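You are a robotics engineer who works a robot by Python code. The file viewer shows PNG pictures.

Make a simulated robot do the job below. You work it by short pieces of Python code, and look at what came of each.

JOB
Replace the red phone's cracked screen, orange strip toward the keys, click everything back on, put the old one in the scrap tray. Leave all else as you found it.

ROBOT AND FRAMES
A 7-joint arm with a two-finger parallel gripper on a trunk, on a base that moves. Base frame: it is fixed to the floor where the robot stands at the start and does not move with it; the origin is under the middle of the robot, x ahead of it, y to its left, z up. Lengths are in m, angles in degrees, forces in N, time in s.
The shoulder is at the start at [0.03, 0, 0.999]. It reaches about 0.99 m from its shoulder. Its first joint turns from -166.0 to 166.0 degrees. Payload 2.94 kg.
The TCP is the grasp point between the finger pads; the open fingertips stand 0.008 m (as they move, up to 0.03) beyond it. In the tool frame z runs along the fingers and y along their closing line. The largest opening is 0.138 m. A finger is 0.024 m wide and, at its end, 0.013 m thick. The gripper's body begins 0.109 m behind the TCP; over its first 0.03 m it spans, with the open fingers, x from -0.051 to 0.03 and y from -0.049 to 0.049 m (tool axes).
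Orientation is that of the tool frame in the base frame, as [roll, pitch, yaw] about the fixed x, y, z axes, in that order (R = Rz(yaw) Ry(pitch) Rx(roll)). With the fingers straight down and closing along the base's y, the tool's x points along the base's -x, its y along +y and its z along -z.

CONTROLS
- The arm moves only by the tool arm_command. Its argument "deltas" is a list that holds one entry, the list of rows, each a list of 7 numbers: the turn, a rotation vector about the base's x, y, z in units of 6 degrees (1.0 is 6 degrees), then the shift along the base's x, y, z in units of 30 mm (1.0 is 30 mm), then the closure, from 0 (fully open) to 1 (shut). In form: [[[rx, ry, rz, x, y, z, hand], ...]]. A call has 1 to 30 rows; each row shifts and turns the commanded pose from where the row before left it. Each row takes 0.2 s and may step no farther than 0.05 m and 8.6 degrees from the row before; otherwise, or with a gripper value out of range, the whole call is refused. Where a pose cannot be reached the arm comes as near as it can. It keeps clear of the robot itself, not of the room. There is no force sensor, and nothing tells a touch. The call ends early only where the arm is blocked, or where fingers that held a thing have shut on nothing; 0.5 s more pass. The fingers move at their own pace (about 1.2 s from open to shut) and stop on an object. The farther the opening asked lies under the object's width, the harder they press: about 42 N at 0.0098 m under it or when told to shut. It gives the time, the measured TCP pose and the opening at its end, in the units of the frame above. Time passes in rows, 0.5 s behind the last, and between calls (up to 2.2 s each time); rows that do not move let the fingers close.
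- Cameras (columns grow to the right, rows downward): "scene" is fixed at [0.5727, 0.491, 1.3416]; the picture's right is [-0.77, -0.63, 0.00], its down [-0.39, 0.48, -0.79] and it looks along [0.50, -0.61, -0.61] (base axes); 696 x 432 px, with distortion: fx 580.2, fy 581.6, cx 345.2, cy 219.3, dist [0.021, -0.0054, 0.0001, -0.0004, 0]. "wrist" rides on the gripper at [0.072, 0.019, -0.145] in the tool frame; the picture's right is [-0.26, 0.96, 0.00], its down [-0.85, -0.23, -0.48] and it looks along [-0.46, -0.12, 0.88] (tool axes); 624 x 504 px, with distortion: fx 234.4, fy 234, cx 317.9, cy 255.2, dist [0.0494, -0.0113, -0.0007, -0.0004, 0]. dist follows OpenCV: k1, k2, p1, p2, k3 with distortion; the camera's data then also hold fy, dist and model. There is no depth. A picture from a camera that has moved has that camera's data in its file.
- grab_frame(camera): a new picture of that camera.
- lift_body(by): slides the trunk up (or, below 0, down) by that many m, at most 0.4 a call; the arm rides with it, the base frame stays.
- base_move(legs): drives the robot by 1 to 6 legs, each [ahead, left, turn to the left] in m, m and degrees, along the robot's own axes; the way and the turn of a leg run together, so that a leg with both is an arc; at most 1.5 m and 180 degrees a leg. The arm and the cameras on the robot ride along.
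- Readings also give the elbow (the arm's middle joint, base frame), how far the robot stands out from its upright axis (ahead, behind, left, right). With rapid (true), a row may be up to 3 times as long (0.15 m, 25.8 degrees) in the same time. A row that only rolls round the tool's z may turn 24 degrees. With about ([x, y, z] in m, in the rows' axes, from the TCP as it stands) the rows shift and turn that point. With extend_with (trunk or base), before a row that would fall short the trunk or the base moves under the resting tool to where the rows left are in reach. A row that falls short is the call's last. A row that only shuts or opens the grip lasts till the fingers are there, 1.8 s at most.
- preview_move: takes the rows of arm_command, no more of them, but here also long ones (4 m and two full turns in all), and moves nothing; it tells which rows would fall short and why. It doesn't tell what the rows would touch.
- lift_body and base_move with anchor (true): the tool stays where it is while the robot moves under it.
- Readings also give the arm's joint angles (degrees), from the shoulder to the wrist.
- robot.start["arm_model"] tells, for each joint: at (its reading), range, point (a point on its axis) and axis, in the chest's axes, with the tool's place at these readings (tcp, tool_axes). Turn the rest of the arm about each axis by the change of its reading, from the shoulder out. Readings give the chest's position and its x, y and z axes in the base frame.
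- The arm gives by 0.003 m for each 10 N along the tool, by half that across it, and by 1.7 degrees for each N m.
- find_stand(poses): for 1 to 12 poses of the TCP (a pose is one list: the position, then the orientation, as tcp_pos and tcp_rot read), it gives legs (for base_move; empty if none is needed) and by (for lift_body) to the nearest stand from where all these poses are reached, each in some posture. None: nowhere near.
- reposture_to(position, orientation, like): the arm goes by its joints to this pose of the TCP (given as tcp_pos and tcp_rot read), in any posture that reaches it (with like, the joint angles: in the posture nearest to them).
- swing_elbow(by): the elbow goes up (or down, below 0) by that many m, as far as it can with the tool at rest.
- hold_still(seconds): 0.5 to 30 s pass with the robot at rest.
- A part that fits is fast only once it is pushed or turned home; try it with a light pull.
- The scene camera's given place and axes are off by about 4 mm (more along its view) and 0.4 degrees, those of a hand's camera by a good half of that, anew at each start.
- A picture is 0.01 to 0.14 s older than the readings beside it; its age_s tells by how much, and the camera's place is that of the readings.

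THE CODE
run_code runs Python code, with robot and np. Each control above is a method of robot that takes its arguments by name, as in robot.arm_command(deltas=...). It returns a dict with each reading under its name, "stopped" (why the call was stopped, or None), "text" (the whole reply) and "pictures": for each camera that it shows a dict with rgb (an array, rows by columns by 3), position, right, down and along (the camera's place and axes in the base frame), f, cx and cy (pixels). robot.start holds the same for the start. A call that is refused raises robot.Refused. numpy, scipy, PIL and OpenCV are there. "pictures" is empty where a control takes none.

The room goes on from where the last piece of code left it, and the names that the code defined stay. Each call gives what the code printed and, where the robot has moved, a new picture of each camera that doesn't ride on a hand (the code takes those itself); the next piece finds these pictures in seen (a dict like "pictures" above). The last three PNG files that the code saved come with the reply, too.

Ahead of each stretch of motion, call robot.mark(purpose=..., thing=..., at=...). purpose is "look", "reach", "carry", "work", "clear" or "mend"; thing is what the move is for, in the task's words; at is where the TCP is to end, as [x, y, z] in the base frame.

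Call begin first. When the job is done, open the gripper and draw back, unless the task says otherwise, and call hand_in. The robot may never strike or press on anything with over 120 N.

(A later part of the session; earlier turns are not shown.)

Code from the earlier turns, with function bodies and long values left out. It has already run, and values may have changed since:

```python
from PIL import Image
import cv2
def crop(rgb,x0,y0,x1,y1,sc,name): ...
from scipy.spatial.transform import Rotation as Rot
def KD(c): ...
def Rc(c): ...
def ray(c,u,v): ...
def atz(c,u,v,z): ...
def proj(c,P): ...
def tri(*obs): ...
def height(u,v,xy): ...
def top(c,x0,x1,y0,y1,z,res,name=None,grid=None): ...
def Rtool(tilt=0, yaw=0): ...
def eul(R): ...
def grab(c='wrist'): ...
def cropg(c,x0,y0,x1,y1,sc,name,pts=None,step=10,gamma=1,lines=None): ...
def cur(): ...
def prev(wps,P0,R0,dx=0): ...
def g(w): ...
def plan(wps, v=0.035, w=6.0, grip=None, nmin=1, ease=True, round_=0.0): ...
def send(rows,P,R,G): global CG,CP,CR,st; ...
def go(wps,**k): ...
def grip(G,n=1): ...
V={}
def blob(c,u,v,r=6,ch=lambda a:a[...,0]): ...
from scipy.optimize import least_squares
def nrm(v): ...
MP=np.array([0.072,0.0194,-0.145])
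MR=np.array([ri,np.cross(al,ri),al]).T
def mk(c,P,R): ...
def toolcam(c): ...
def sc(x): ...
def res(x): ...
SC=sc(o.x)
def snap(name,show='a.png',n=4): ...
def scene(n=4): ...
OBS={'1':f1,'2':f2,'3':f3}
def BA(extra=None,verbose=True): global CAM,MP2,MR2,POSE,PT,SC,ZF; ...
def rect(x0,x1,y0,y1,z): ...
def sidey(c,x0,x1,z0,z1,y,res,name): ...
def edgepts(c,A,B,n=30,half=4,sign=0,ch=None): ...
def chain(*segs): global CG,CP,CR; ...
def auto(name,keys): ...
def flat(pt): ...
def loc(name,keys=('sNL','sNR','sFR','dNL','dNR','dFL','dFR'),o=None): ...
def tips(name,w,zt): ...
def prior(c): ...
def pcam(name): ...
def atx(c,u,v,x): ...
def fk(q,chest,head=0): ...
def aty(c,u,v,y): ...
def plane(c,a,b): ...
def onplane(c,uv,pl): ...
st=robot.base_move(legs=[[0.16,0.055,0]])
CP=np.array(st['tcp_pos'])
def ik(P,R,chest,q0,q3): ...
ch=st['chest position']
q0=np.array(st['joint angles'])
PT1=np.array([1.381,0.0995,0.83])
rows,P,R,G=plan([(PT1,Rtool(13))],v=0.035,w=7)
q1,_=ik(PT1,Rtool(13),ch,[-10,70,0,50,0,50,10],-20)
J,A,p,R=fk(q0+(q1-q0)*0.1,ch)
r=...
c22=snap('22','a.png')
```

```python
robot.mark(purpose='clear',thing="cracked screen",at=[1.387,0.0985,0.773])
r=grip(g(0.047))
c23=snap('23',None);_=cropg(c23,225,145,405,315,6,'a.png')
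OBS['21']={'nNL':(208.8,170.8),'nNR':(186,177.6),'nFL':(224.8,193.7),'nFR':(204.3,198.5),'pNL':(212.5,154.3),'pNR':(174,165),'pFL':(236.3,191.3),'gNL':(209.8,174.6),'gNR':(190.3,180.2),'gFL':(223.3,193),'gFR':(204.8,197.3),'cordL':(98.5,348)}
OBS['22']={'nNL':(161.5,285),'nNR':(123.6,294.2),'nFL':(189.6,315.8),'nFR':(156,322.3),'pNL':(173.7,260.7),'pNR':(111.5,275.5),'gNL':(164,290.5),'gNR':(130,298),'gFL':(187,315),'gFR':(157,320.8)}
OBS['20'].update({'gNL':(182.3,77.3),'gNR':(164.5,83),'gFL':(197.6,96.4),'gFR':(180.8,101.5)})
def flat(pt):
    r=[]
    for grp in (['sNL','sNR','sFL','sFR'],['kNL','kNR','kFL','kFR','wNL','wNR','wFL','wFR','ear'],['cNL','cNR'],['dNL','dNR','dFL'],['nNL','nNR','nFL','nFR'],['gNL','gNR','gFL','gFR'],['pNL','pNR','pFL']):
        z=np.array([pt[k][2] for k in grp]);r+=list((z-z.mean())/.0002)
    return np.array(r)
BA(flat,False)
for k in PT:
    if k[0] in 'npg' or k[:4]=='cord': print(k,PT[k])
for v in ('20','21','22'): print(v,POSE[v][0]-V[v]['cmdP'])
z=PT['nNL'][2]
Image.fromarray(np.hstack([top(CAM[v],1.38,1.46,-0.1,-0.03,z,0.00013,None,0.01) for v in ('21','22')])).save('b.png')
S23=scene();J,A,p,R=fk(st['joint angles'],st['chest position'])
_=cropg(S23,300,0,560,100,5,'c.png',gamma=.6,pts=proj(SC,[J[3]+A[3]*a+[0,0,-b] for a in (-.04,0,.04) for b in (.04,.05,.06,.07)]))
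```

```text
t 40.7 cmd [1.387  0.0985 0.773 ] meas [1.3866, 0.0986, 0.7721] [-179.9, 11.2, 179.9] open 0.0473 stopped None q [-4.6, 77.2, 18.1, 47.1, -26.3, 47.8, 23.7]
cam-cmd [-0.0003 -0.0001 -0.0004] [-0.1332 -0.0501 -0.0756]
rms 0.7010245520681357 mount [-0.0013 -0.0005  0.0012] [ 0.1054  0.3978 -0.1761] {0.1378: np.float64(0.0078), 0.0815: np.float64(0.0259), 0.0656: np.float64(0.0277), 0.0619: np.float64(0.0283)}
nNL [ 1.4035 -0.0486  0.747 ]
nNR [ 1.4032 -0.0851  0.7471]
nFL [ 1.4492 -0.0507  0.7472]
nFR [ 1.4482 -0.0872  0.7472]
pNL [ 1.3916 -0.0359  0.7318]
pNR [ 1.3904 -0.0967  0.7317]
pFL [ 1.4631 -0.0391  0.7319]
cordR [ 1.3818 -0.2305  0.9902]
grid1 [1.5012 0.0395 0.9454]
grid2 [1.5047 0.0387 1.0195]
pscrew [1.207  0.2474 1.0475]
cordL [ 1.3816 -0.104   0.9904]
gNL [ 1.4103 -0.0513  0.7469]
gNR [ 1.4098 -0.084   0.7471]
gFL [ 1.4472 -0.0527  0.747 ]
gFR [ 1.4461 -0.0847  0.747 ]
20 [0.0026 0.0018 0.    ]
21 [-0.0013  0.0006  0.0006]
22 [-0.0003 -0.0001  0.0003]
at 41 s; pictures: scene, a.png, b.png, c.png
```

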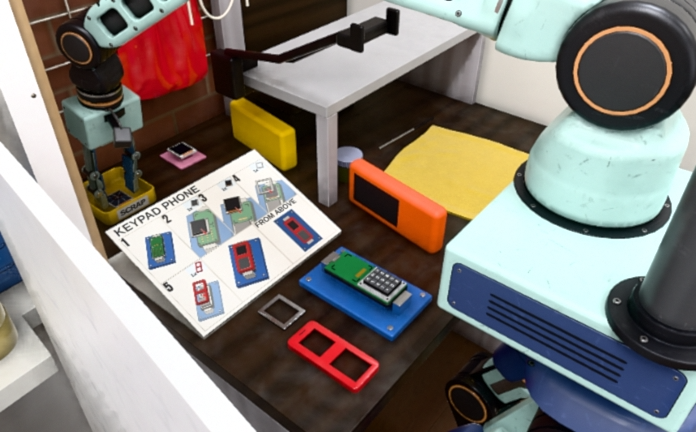

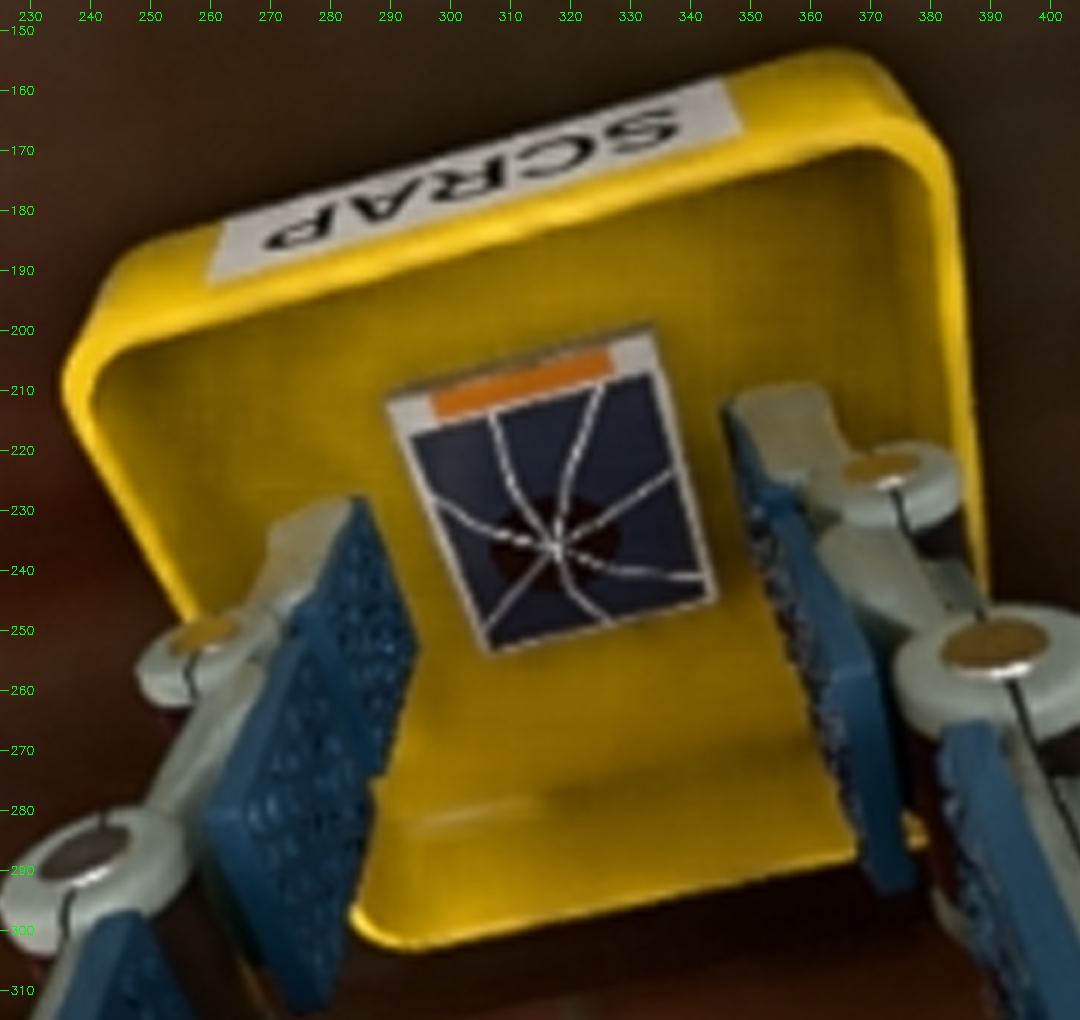

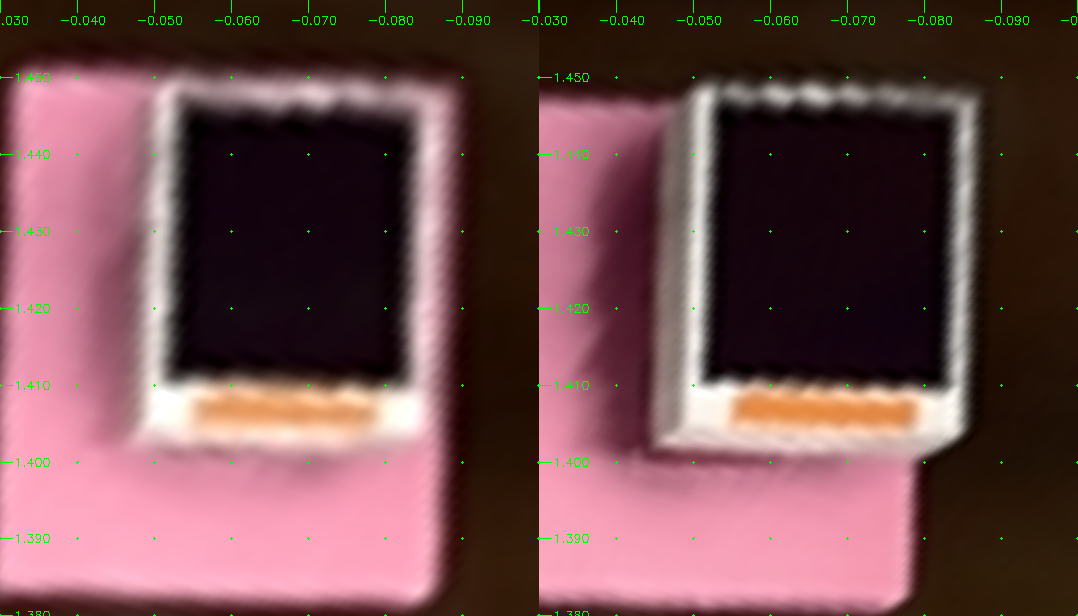

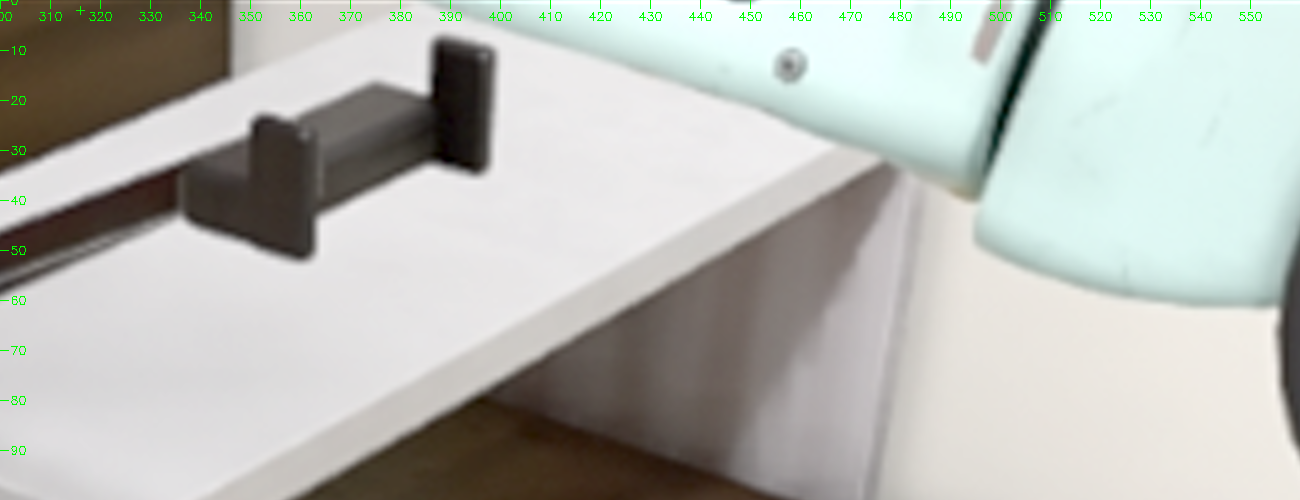

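```python
def Rz(a): return Rot.from_euler('z',a,degrees=True).as_matrix()
def Rx(a): return Rot.from_euler('x',a,degrees=True).as_matrix()
RN=Rz(-2)@Rx(-2.2)@Rtool(11.5);PN=np.array([1.430,-0.068,0.7465])-RN[:,2]*0.0298
print(PN,eul(RN))
for q3 in (0,18,30):
    q,c_=ik(PN,RN,st['chest position'],st['joint angles'],q3);J,A,p,R=fk(q,st['chest position'])
    print(np.round(q),'elbow',J[3],'wrist',J[5],'cap',J[5]-A[5]*.034,'d jaw',np.hypot(J[3][0]-1.014,J[3][2]-1.086))
print('body',np.array([PN+RN@[a,b,z] for a in (-.051,.03) for b in (-.049,) for z in (-.109,-.17)]))
print('jaws',aty(SC,357,24,-0.077),aty(SC,393,8,-0.153))
print('clamp far',tri((SC,211,51),(CAM['19'],229.5,211.5),(CAM['20'],120.5,180.5),(CAM['21'],63,290)))
print('bag',[atx(CAM['21'],u,v,1.48) for u,v in ((215,249),(140,273))],[atx(CAM['20'],u,v,1.48) for u,v in ((215,153),(145,178))],[atx(SC,u,v,1.48) for u,v in ((140,100),(207,70))])
segs=[([1.388,0.0985,0.815],Rtool(11.5)),(np.r_[PN[0]-.002,0.0,0.815],RN),(PN+[0,0.0,0.03],RN),(PN+[0,0,0.014],RN)]
rows,P,R,G=plan(segs,v=0.022,round_=0.015)
print(len(rows),robot.preview_move(deltas=[rows+[[0,0,0,0,0,-.5,G]]])['text'])
```

```text
[ 1.4241 -0.0667  0.7757] [-177.75497520269997, 11.491407978527368, 178.44747598351609]
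[ 1. 82.  0. 34. -3. 52.  2.] elbow [ 1.0412 -0.0475  1.1659] wrist [ 1.3702 -0.0546  1.042 ] cap [ 1.3703 -0.0885  1.0436] d jaw 0.08436794271261383
[  6.  83.  18.  34. -24.  54.   9.] elbow [ 1.0402 -0.0699  1.1623] wrist [ 1.3702 -0.0546  1.042 ] cap [ 1.3741 -0.0883  1.0443] d jaw 0.08069120040498208
[ 10.  84.  30.  34. -38.  55.  12.] elbow [ 1.0389 -0.0838  1.1561] wrist [ 1.3702 -0.0546  1.042 ] cap [ 1.3763 -0.0879  1.0448] d jaw 0.07443693348115356
body [[ 1.4508 -0.1121  0.8945]
 [ 1.4387 -0.1094  0.9542]
 [ 1.3714 -0.11    0.8783]
 [ 1.3594 -0.1072  0.938 ]]
jaws [ 1.0093 -0.077   1.0851] [ 1.0085 -0.153   1.0859]
clamp far (array([ 1.3369, -0.0998,  0.9557]), [0.0021, 0.0008, 0.0008, 0.0008])
bag [array([ 1.48  , -0.0794,  0.8303]), array([ 1.48  , -0.2066,  0.8413])] [array([ 1.48  , -0.0542,  0.8364]), array([ 1.48  , -0.1991,  0.8464])] [array([ 1.48  , -0.0358,  0.8458]), array([ 1.48  , -0.1959,  0.8508])]
12 every row is in reach
at 41 s; pictures: scene
```

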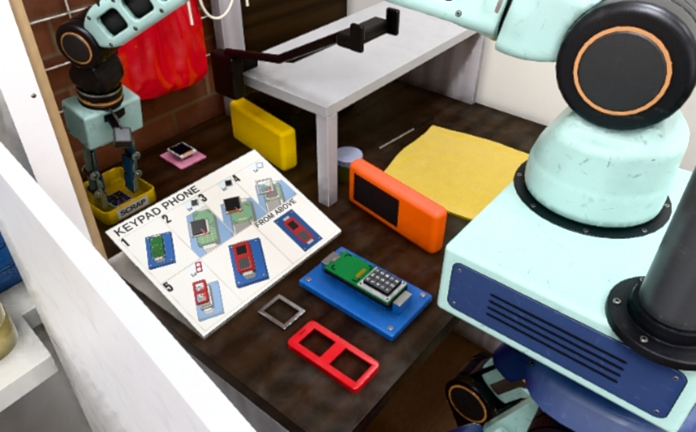

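```python
robot.mark(purpose='reach',thing="new screen",at=PN.tolist())
r=go([([1.387,0.0985,0.815],Rtool(11.5)),(np.r_[PN[0]-.004,0.01,0.815],RN),(PN+[0,0.02,0.026],RN)],v=0.022,round_=0.015)
print(r['elbow'],r['chest position'])
c24=snap('24','a.png');_=cropg(c24,240,170,340,280,9,'b.png')
S24=scene();_=cropg(S24,100,0,460,190,4,'c.png',gamma=.6,step=20)
```

```text
t 43.1 cmd [ 1.4241 -0.0467  0.8017] meas [1.4229, -0.0476, 0.8016] [-178.0, 11.6, 178.4] open 0.0473 stopped None q [6.0, 80.0, 20.3, 36.3, -26.5, 55.0, 11.1]
[1.0397, -0.0651, 1.1829] [0.6496, -0.0381, 1.1498]
cam-cmd [-0.0003  0.0001 -0.0023] [0.1282 0.0724 0.1347]
at 43 s; pictures: scene, a.png, b.png, c.png
```

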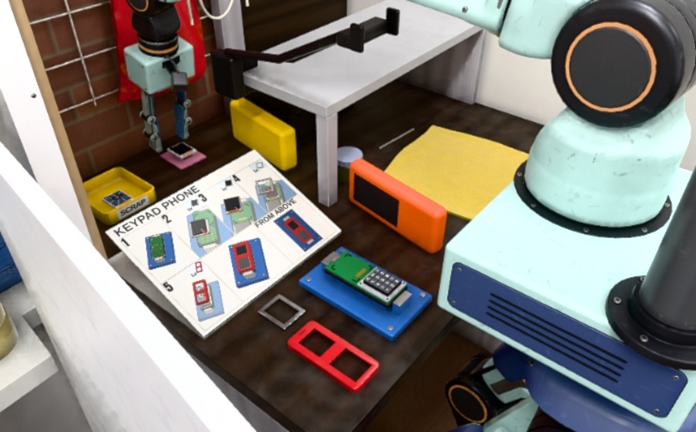

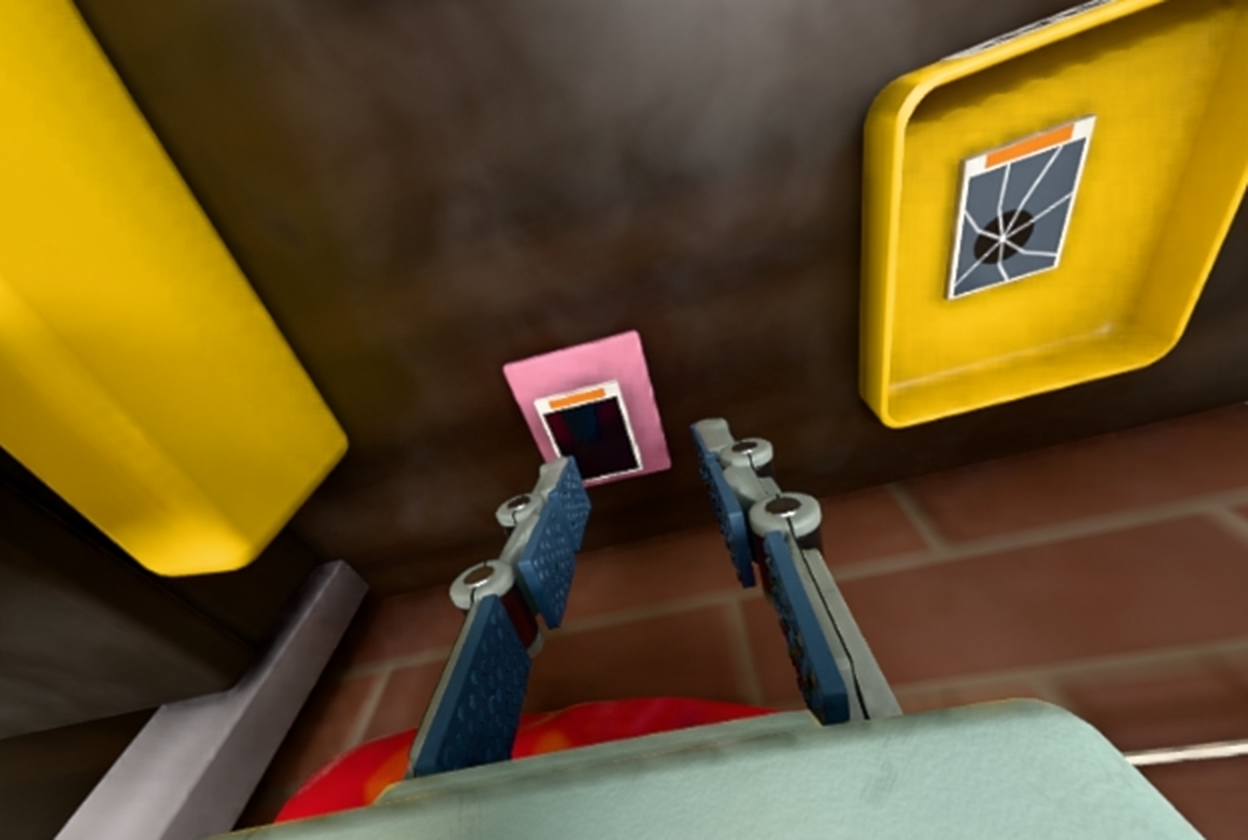

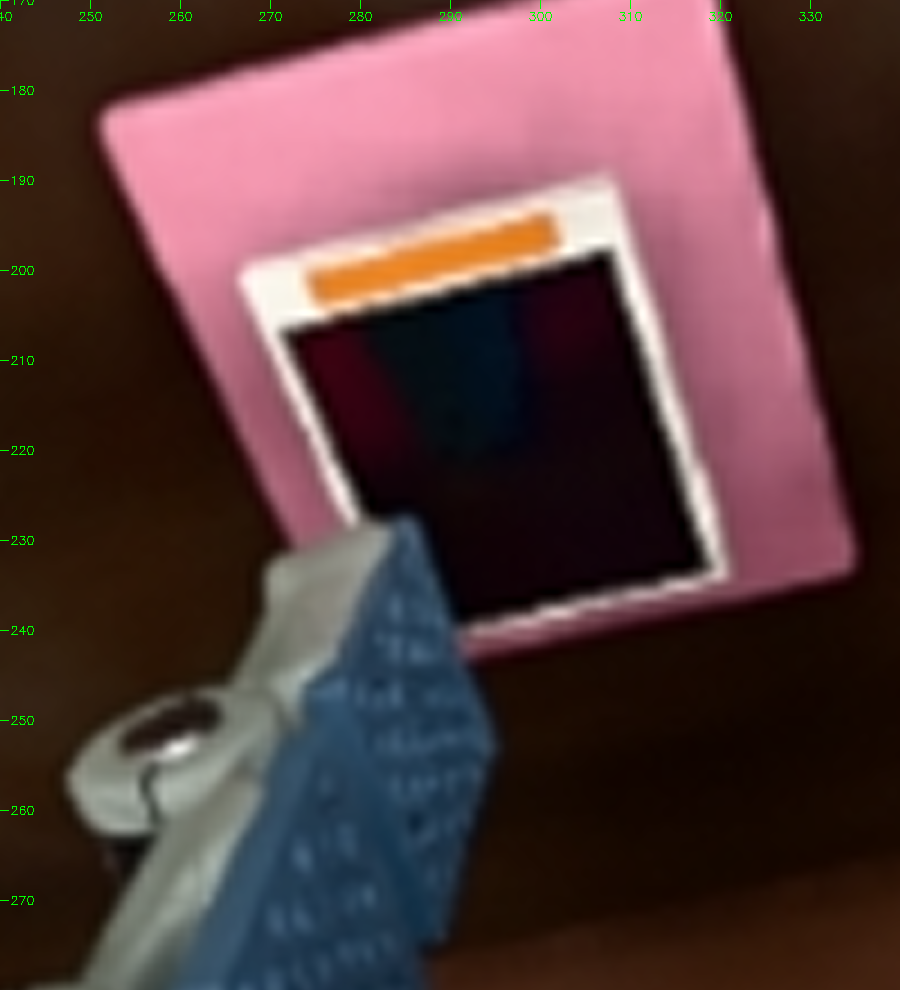

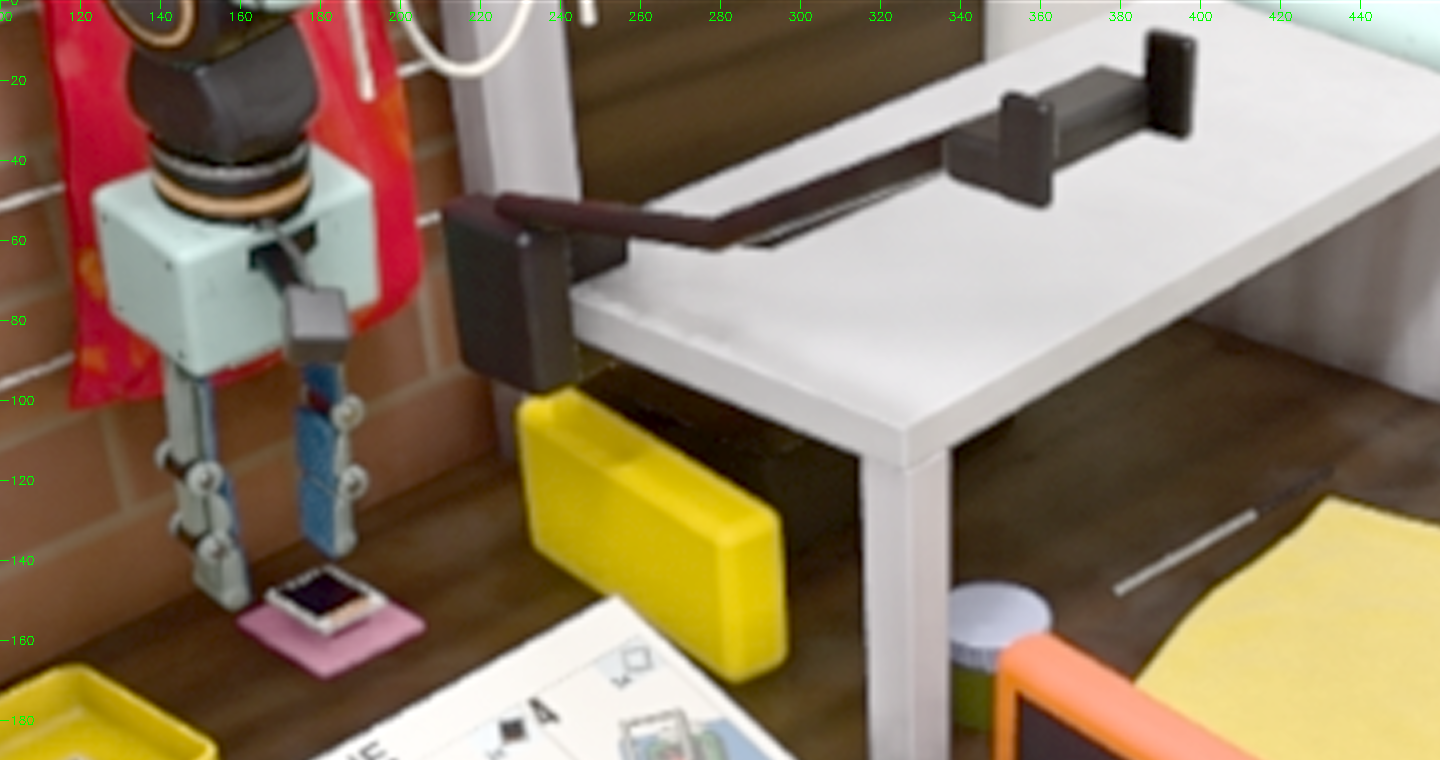

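```python
from scipy.ndimage import map_coordinates,gaussian_filter1d,gaussian_filter
from scipy.special import erf
def rays_grid(c,box):
    x0,y0,x1,y1=box;Y,X=np.mgrid[y0:y1,x0:x1];K,D=KD(c)
    n=cv2.undistortPointsIter(np.c_[X.ravel(),Y.ravel()].astype(float)[:,None],K,D,None,None,(3,50,1e-9))[:,0]
    return (np.c_[n,np.ones(len(n))]@Rc(c).T).reshape(*X.shape,3),X,Y
def ridge(c,A,B,n=14,half=2.5,step=False,sign=0):
    # sub-pixel points on a thin bright line (or a step) near the 3D segment A-B
    im=(np.asarray(c['rgb']).astype(float)@[.3,.59,.11])
    A=np.array(A);B=np.array(B);P=A+np.linspace(0,1,n)[:,None]*(B-A);uv=proj(c,P);t=nrm(uv[-1]-uv[0]);q=np.array([-t[1],t[0]])
    s=np.arange(-half-1,half+1.01,.02);out=[]
    for p in uv:
        pr=map_coordinates(im,[p[1]+s*q[1],p[0]+s*q[0]],order=3,prefilter=False);d=gaussian_filter1d(pr,10,order=1);d[:50]=0;d[-50:]=0
        if step: o=s[(np.abs(d) if sign==0 else d*sign).argmax()]
        else: o=(s[d.argmax()]+s[d.argmin()])/2
        out.append(p+q*o)
    return np.array(out)
def screen_lines(c,C,R,skip=()):
    # returns measured pixel sets of the border's centre lines and the glass's near edge
    T=lambda x,y:C+R@[x,y,0]
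    L={'L':ridge(c,T(-.014,.01725),T(.018,.01725),30),'R':ridge(c,T(-.014,-.01725),T(.018 if 'R2' not in skip else .004,-.01725),30),
       'F':ridge(c,T(.0214,-.013 if 'R2' not in skip else -.005),T(.0214,.013),30),'G':ridge(c,T(-.0168,-.014),T(-.0168,.014),30,half=1.2,step=True)}
    return L
def inplane(c,uv,C,R):
    out=[]
    for u,v in uv:
        o,d=ray(c,u,v);n=R[:,2];out.append(R.T@(o+d*((C-o)@n)/(d@n)-C))
    return np.array(out)
for v in ('14','15','16'):
    loc(v,keys=('sNL','sNR','dNL','dNR','dFL'));C=np.array([.95,0,.7692]);L=screen_lines(CAM[v],C,np.eye(3))
    print({k:round(float(np.median(inplane(CAM[v],L[k],C,np.eye(3))[:,1 if k in 'LR' else 0])),5) for k in L})
OBS['24']={'nNL':(308,190.4),'nNR':(266.2,200.8),'nFL':(321,234.3),'pNL':(318.5,165),'pNR':(250.5,182.5),'pFL':(335.5,233.2),'gNL':(308,197.4),'gNR':(270.6,206.7),'gFL':(318.7,233.2),'tcrack':(501.3,119)}
OBS['22']['tcrack']=(317.7,236.3)
BA(flat,False)
for k in PT:
    if k[0] in 'npgt' or k[:4]=='cord': print(k,PT[k])
print(POSE['24'][0]-V['24']['cmdP'])
for z in (.746,.747,.748):
    C=np.array([1.426,-.068,z]);L=screen_lines(CAM['24'],np.array([1.426,-.068,.747]),Rz(-2),('R2',))
    print(z,{k:round(float(np.median(inplane(CAM['24'],L[k],C,Rz(-2))[:,1 if k in 'LR' else 0])),5) for k in L})
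_=top(CAM['24'],1.38,1.47,-0.105,-0.03,0.747,0.0001,'a.png',0.005)
```

```text
14 true [0.9503 0.0006 0.7998] true-cmd [ 0.0006  0.0006 -0.0007] rot [0.1241 0.072  0.1405] res px [-0.1 -0.1  0.1  0.1 -0.  -0.  -0.1 -0.   0.2  0.1]
{'L': 0.0172, 'R': -0.01713, 'F': 0.02154, 'G': -0.0165}
15 true [0.9508 0.0003 0.7962] true-cmd [0.0012 0.0006 0.0003] rot [0.1241 0.0148 0.1212] res px [-0.1  0.   0.1  0.   0.  -0.1 -0.1 -0.   0.1  0.1]
{'L': 0.01711, 'R': -0.01719, 'F': 0.02159, 'G': -0.01645}
16 true [ 0.95   -0.0002  0.7963] true-cmd [0.0012 0.0005 0.0007] rot [0.0506 0.0386 0.1233] res px [-0.1  0.   0.   0.   0.1 -0.1 -0.1  0.   0.   0.1]
{'L': 0.01699, 'R': -0.01729, 'F': 0.02124, 'G': -0.01666}
rms 0.725919363006999 mount [-0.0014 -0.0004  0.001 ] [ 0.1195  0.444  -0.1471] {0.1378: np.float64(0.0078), 0.0815: np.float64(0.0259), 0.0656: np.float64(0.0277), 0.0619: np.float64(0.0283)}
nNL [ 1.4035 -0.049   0.7465]
nNR [ 1.4027 -0.0853  0.7466]
nFL [ 1.4487 -0.0509  0.7468]
nFR [ 1.4477 -0.0874  0.7467]
pNL [ 1.3916 -0.0362  0.7313]
pNR [ 1.3896 -0.0965  0.7314]
pFL [ 1.4622 -0.0391  0.7315]
cordR [ 1.3814 -0.2306  0.9898]
grid1 [1.5008 0.0393 0.945 ]
grid2 [1.5044 0.0385 1.019 ]
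pscrew [1.2071 0.2474 1.0475]
cordL [ 1.3813 -0.1041  0.9901]
gNL [ 1.4096 -0.051   0.7469]
gNR [ 1.4089 -0.0839  0.747 ]
gFL [ 1.4465 -0.0526  0.747 ]
gFR [ 1.4453 -0.0845  0.747 ]
tcrack [1.3988 0.0959 0.7372]
[ 0.0001 -0.      0.0002]
0.746 {'L': 0.01724, 'R': -0.01747, 'F': 0.022, 'G': -0.01632}
0.747 {'L': 0.01739, 'R': -0.01712, 'F': 0.02133, 'G': -0.01678}
0.748 {'L': 0.01754, 'R': -0.01678, 'F': 0.02065, 'G': -0.01724}
at 43 s; pictures: a.png
```

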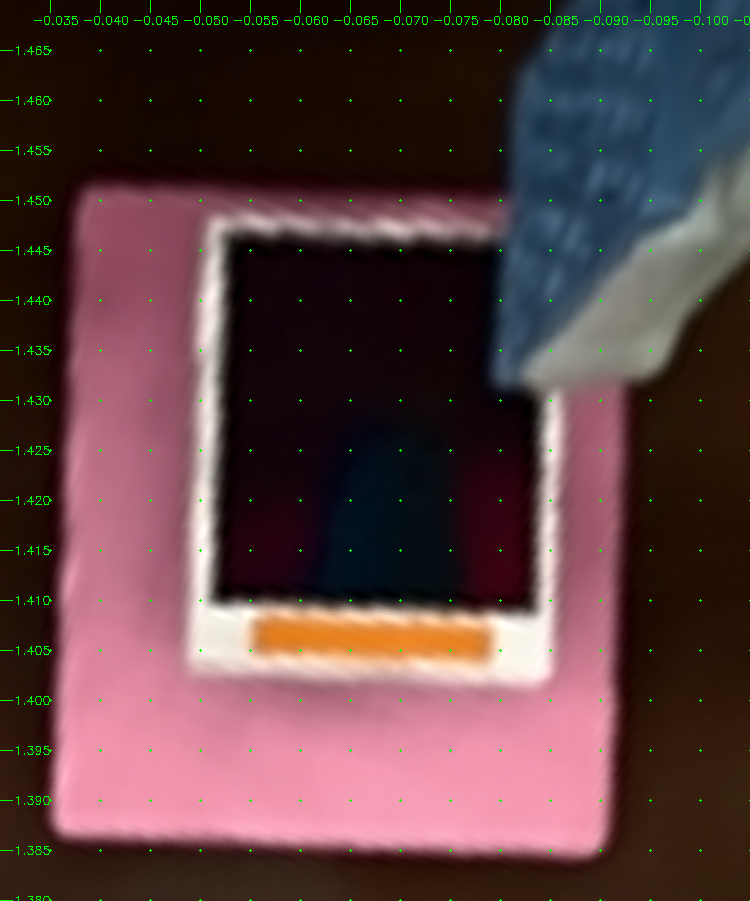

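```python
robot.mark(purpose='reach',thing="new screen",at=PN.tolist())
r=go([(PN+[0,0,0.016],RN),(PN+[0,0,0.002],RN)],v=0.007,round_=0.008)
print(r['elbow'],r['chest position'])
c25=snap('25',None);k=pcam('25');POSE['25']=prior(c25)
for z in (.746,.747,.748):
    C=np.array([1.426,-.068,z]);L=screen_lines(k,np.array([1.426,-.068,.747]),Rz(-2))
    d={q:round(float(np.median(inplane(k,L[q],C,Rz(-2))[:,1 if q in 'LR' else 0])),5) for q in L};print(z,d,d['L']-d['R'],d['F']-d['G'])
print(np.array(tips('25',0.036,0.0298)))
_=cropg(c25,260,165,380,275,9,'b.png',pts=proj(k,[PT[q] for q in ('pNL','pNR','pFL','nNL','nNR','nFL','nFR')]+tips('25',0.0473,0.0293)))
S25=scene();_=cropg(S25,120,0,300,190,6,'c.png',gamma=.6,step=20)
```

```text
t 44.9 cmd [ 1.4241 -0.0667  0.7777] meas [1.4239, -0.0673, 0.7776] [-177.9, 11.5, 178.5] open 0.0473 stopped None q [7.2, 83.0, 20.1, 33.8, -26.3, 54.2, 8.9]
[1.0391, -0.075, 1.1603] [0.6496, -0.0381, 1.1498]
cam-cmd [-0.0003  0.0003 -0.0001] [ 0.1532 -0.0308  0.135 ]
0.746 {'L': 0.01781, 'R': -0.01672, 'F': 0.02178, 'G': -0.01658} 0.03453 0.038360000000000005
0.747 {'L': 0.01785, 'R': -0.01645, 'F': 0.02101, 'G': -0.01711} 0.0343 0.03812
0.748 {'L': 0.0179, 'R': -0.01619, 'F': 0.02024, 'G': -0.01763} 0.034089999999999995 0.03787
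[[ 1.4175 -0.0856  0.7467]
 [ 1.441  -0.0862  0.7515]
 [ 1.4422 -0.0503  0.7502]
 [ 1.4187 -0.0496  0.7454]]
at 45 s; pictures: scene, b.png, c.png
```

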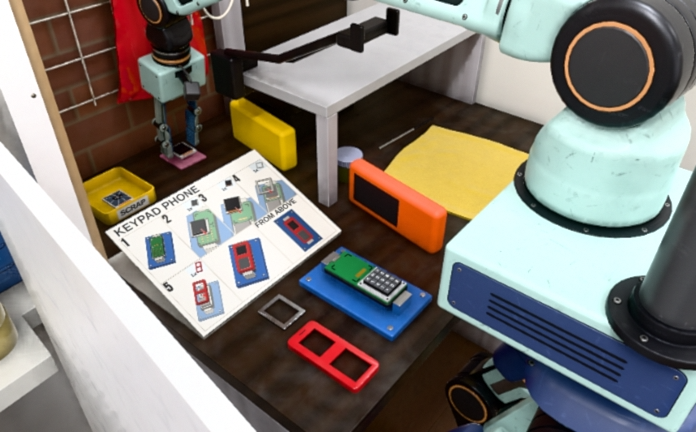

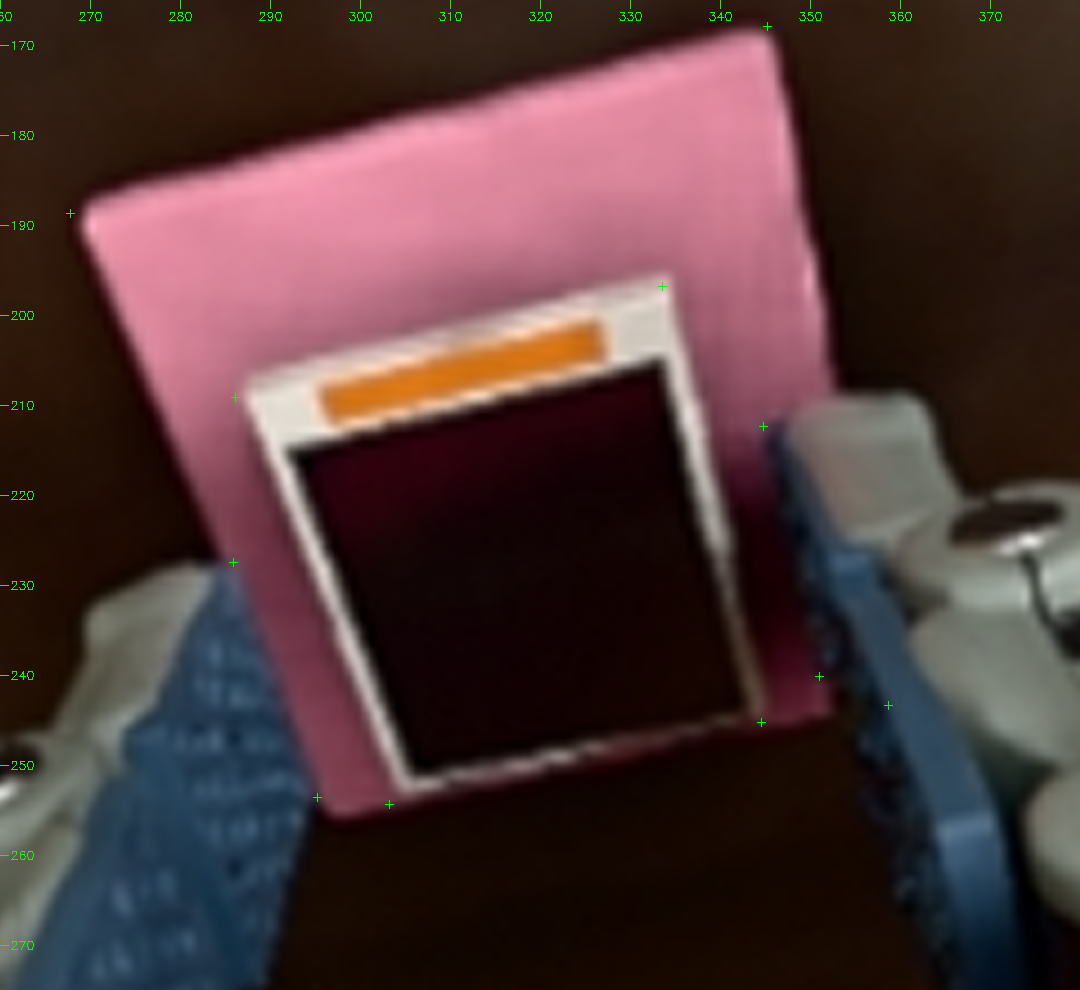

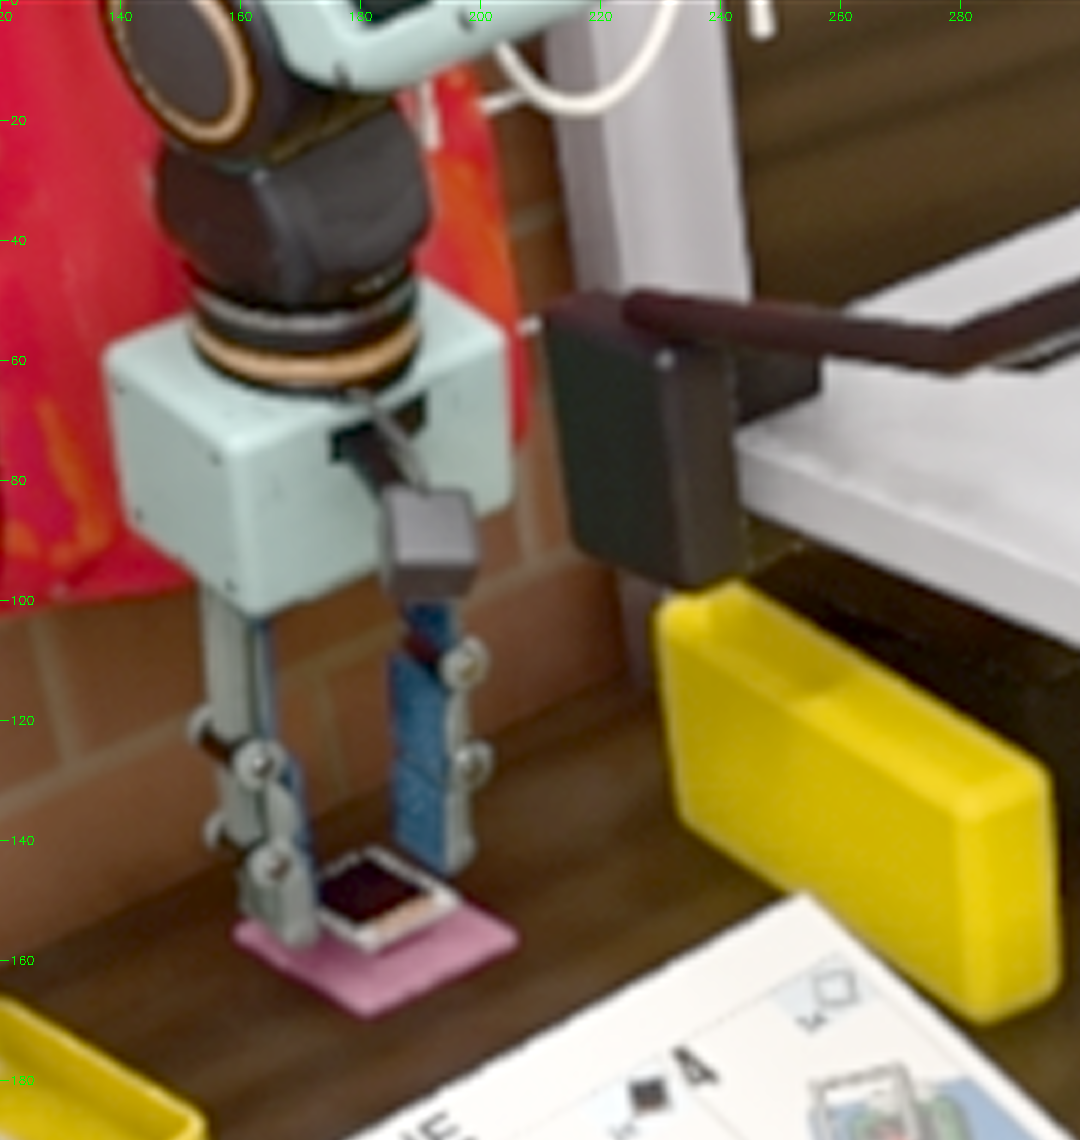

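```python
def fit_screen(c,C0,R0,free_tilt=0.0,skip=(),it=2):
    C,R=C0.copy(),R0.copy();ref={'L':.01715,'R':-.01715,'F':.02155,'G':-.0165}
    for i in range(it):
        L=screen_lines(c,C,R,skip)
        def un(x): return C0+x[:3],R0@Rot.from_rotvec(x[3:]).as_matrix()
        def res(x):
            C,R=un(x);return np.r_[np.concatenate([(inplane(c,L[q],C,R)[:,1 if q in 'LR' else 0]-ref[q])/.0003 for q in L]),x[3:5]/np.radians(max(free_tilt,.01))]
        o=least_squares(res,np.zeros(6),x_scale=1e-3,loss='soft_l1');C,R=un(o.x)
    return C,R
robot.mark(purpose='reach',thing="new screen",at=(PN+[0,0.0006,0]).tolist())
r=go([(PN+[0,0.0006,-0.0001],RN)],v=0.007)
c26=snap('26',None);POSE['26']=prior(c26)
C,R=fit_screen(pcam('26'),np.array([1.4255,-.0675,.747]),Rz(-2));T_=np.array(tips('26',0.036,0.0298));print(C,eul(R));print((T_-C)@R)
d=((T_-C)@R);ov=-d[0,2]
if 0.0019<ov<0.0032 and abs(d[0,1]+d[3,1])<0.002:
    r=grip(g(0.0305),3)
    c27=snap('27',None);POSE['27']=prior(c27)
    C,R=fit_screen(pcam('27'),C,Rz(-2));T_=np.array(tips('27',0.036,0.0298));print(C,eul(R));print((T_-C)@R)
    _=cropg(c27,260,165,380,275,9,'b.png')
```

```text
t 45.6 cmd [ 1.4241 -0.0661  0.7756] meas [1.4244, -0.0668, 0.7746] [-177.9, 11.5, 178.5] open 0.0473 stopped None q [7.2, 83.1, 20.0, 34.1, -26.3, 53.8, 9.1]
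cam-cmd [-0.0001 -0.0013  0.    ] [ 0.0633 -0.0452  0.0587]
[ 1.426  -0.0681  0.7464] [0.00016332438670916172, 0.0002220224032164654, -2.1650212734063112]
[[-0.0076 -0.0177 -0.002 ]
 [ 0.0159 -0.0174  0.0028]
 [ 0.0158  0.0186  0.0014]
 [-0.0078  0.0183 -0.0034]]
t 46.8 cmd [ 1.4241 -0.0661  0.7756] meas [1.4244, -0.0667, 0.7743] [-177.9, 11.4, 178.5] open 0.0359 stopped None q [7.2, 83.1, 20.0, 34.0, -26.3, 53.8, 9.1]
cam-cmd [-0.0001 -0.0012 -0.0002] [ 0.0719 -0.0194  0.0655]
[ 1.4256 -0.0675  0.7474] [0.00022825838776260174, 0.0005515072800530772, -1.9683159933736138]
[[-0.0073 -0.0182 -0.0031]
 [ 0.0162 -0.018   0.0017]
 [ 0.0162  0.0179  0.0004]
 [-0.0073  0.0178 -0.0044]]
at 47 s; pictures: scene, b.png
```

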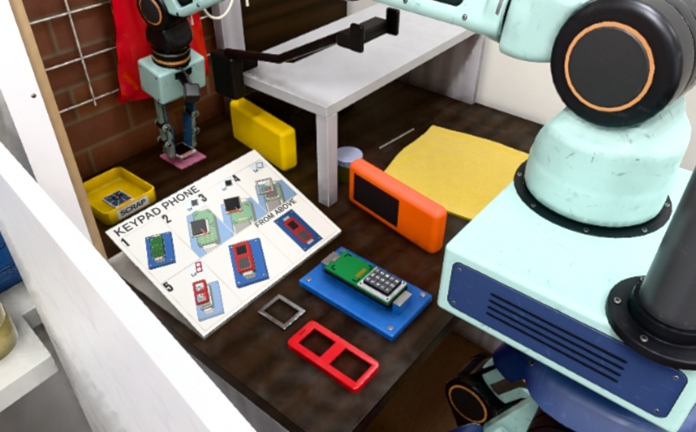

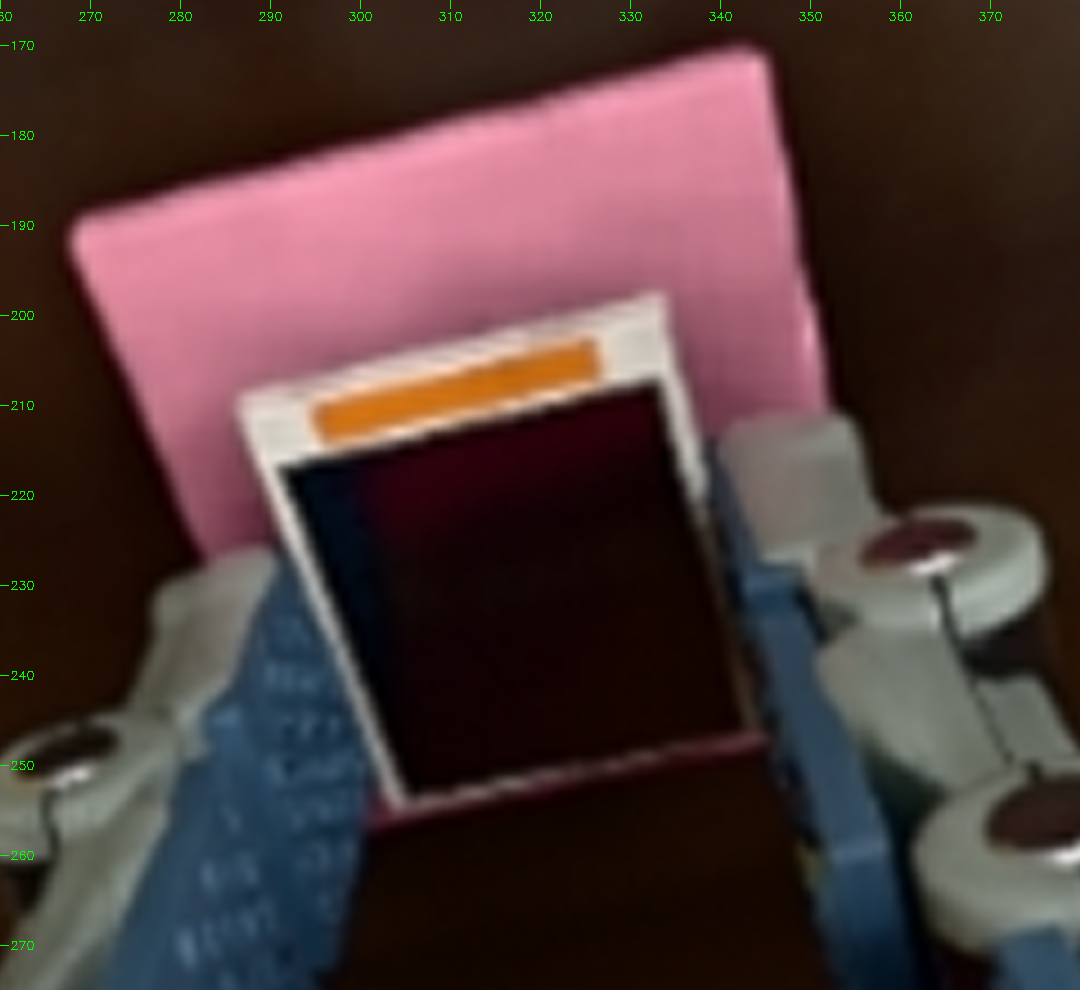

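```python
robot.mark(purpose='carry',thing="new screen",at=[1.27,0.035,0.895])
r=chain(([(CP+[0,0,0.008],None)],dict(v=0.005,ease=False)),([(CP+[0,0.002,0.026],None),([1.415,0.02,0.83],None),([1.35,0.035,0.895],None),([1.27,0.035,0.895],Rz(2)@RN)],dict(v=0.025,round_=0.03)))
print(r['elbow'])
c28=snap('28','a.png');POSE['28']=prior(c28)
def inhand(name,C,R):
    P,Rt=POSE[name];return Rt.T@(C-P),Rt.T@R
HC,HR=inhand('27',C,R)
P,Rt=POSE['28']
C2,R2=fit_screen(pcam('28'),P+Rt@HC,Rt@HR);print(HC,inhand('28',C2,R2)[0],Rot.from_matrix(HR.T@inhand('28',C2,R2)[1]).as_rotvec(degrees=True))
_=cropg(c28,260,165,380,275,9,'b.png')
```

```text
t 50.2 cmd [1.27  0.035 0.895] meas [1.2693, 0.0366, 0.8945] [-177.9, 11.4, -179.8] open 0.0359 stopped None q [4.2, 44.9, 18.5, 91.8, -28.3, 36.9, 29.7]
[0.9531, -0.0454, 1.3804]
cam-cmd [-0.0006  0.0008  0.0008] [ 0.1329  0.1993 -0.1177]
[0.0041 0.0001 0.0276] [ 0.0036 -0.0002  0.029 ] [-0.      0.     -0.2459]
at 50 s; pictures: scene, a.png, b.png
```

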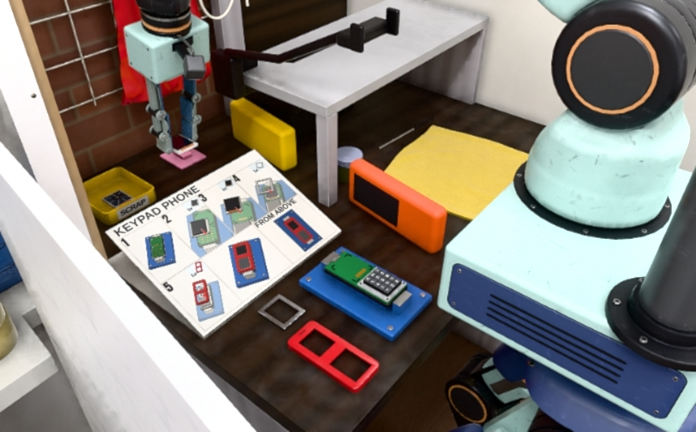

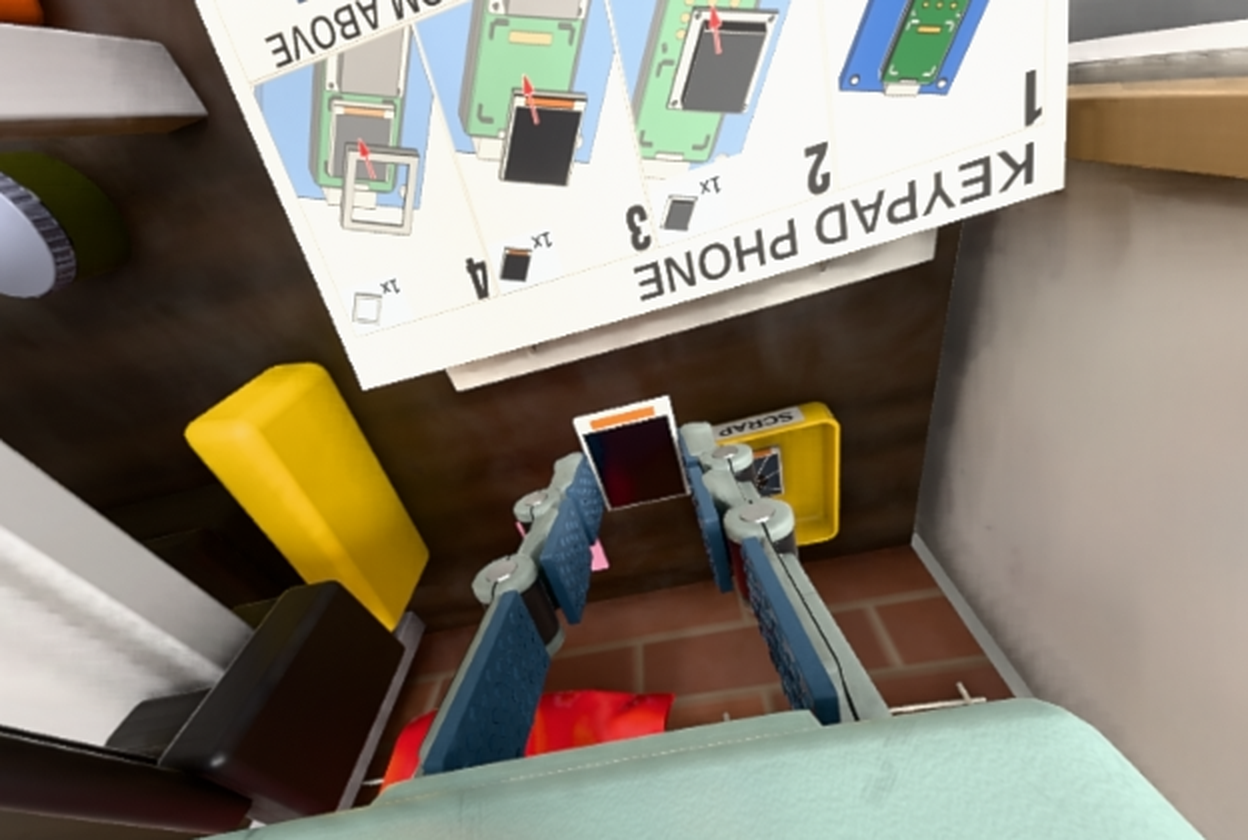

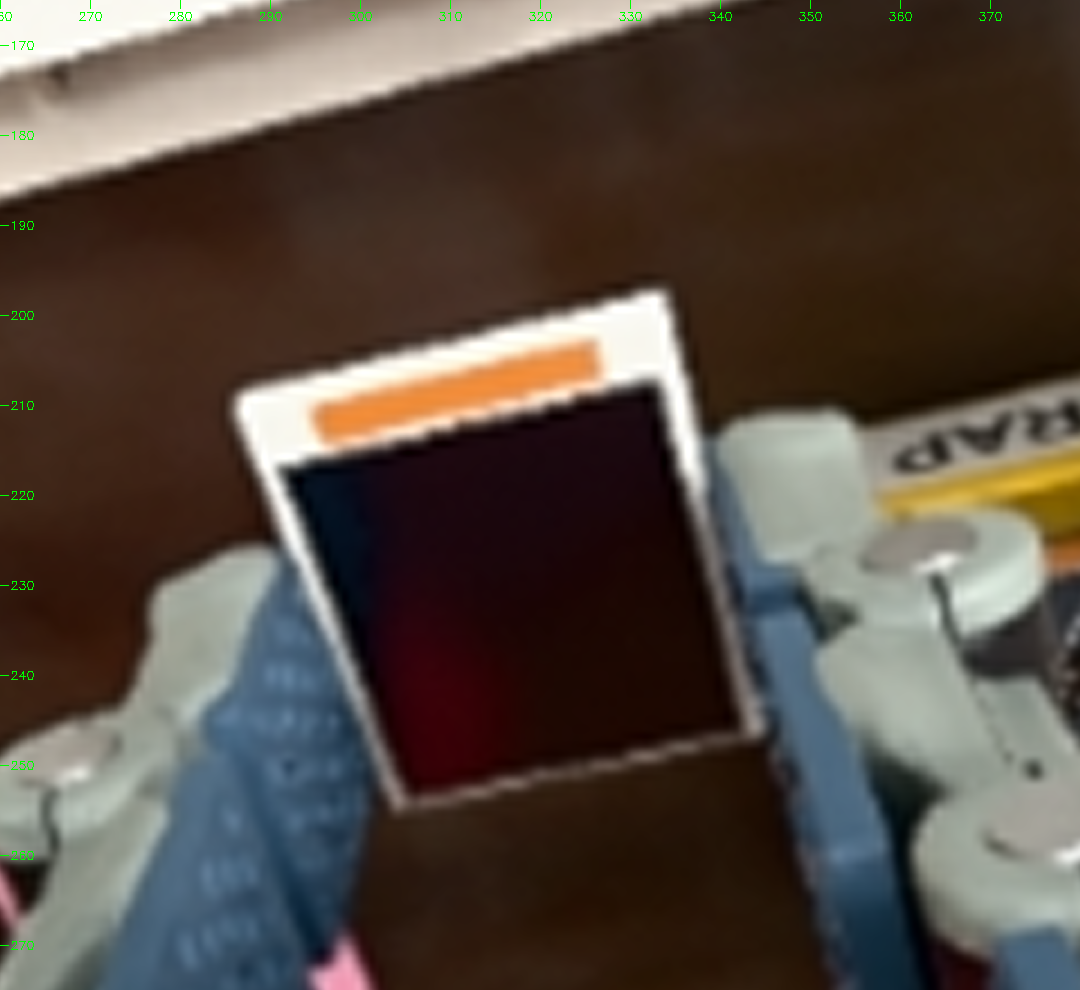

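```python
robot.mark(purpose='carry',thing="new screen",at=[0.98,0.035,0.895])
old=np.array(st['tcp_pos'])
st=robot.base_move(legs=[[-0.29,0,0]]);print(st['text'])
c=grab();Rm=Rot.from_euler('xyz',st['tcp_rot'],degrees=True).as_matrix()
CR=Rot.from_matrix([Rm,Rc(c)@MR.T]).mean().as_matrix();CP=(np.array(st['tcp_pos'])+c['position']-CR@MP)/2
c29=snap('29','a.png');k=pcam('29')
_=cropg(c29,200,70,340,230,7,'b.png',pts=proj(k,[PT[q] for q in ('sNL','sNR','sFL','sFR','dNL','dNR','dFL','dFR')]))
for q in ('sNL','sNR','sFL','sFR','dNL','dNR','dFL','dFR','crack'): print(q,PT[q])
```

```text
time: 52.4
tcp_pos: [0.9788, 0.0362, 0.894]
tcp_rot: [-177.7, 11.5, -179.7]
opening: 0.0359
joint angles: [3.7, 44.9, 18.1, 91.9, -28.7, 36.7, 30.1]
elbow: [0.6686, -0.0466, 1.3792]
trunk travel left (down, up): [-0.368, 0.085]
robot x, y, heading: [0.3589, -0.0406, -0.1]
stands out: [0.646, 0.283, 0.283, 0.283]
chest position: [0.3589, -0.0398, 1.1483]
chest axes: [[1.0, 0.0037, 0.0003], [-0.0037, 1.0, 0.0], [-0.0003, 0.0, 1.0]]
cam-cmd [0.0001 0.0002 0.0002] [-0.047  -0.0043  0.0527]
sNL [0.8515 0.04   0.7426]
sNR [ 0.8515 -0.04    0.7424]
sFL [0.9989 0.0399 0.7425]
sFR [ 0.9992 -0.0399  0.7425]
dNL [0.8728 0.0195 0.7673]
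dNR [ 0.8727 -0.0193  0.7676]
dFL [0.919  0.0195 0.7674]
dFR [ 0.9186 -0.0189  0.7674]
crack [ 0.9557 -0.0028  0.7691]
at 52 s; pictures: scene, a.png, b.png
```

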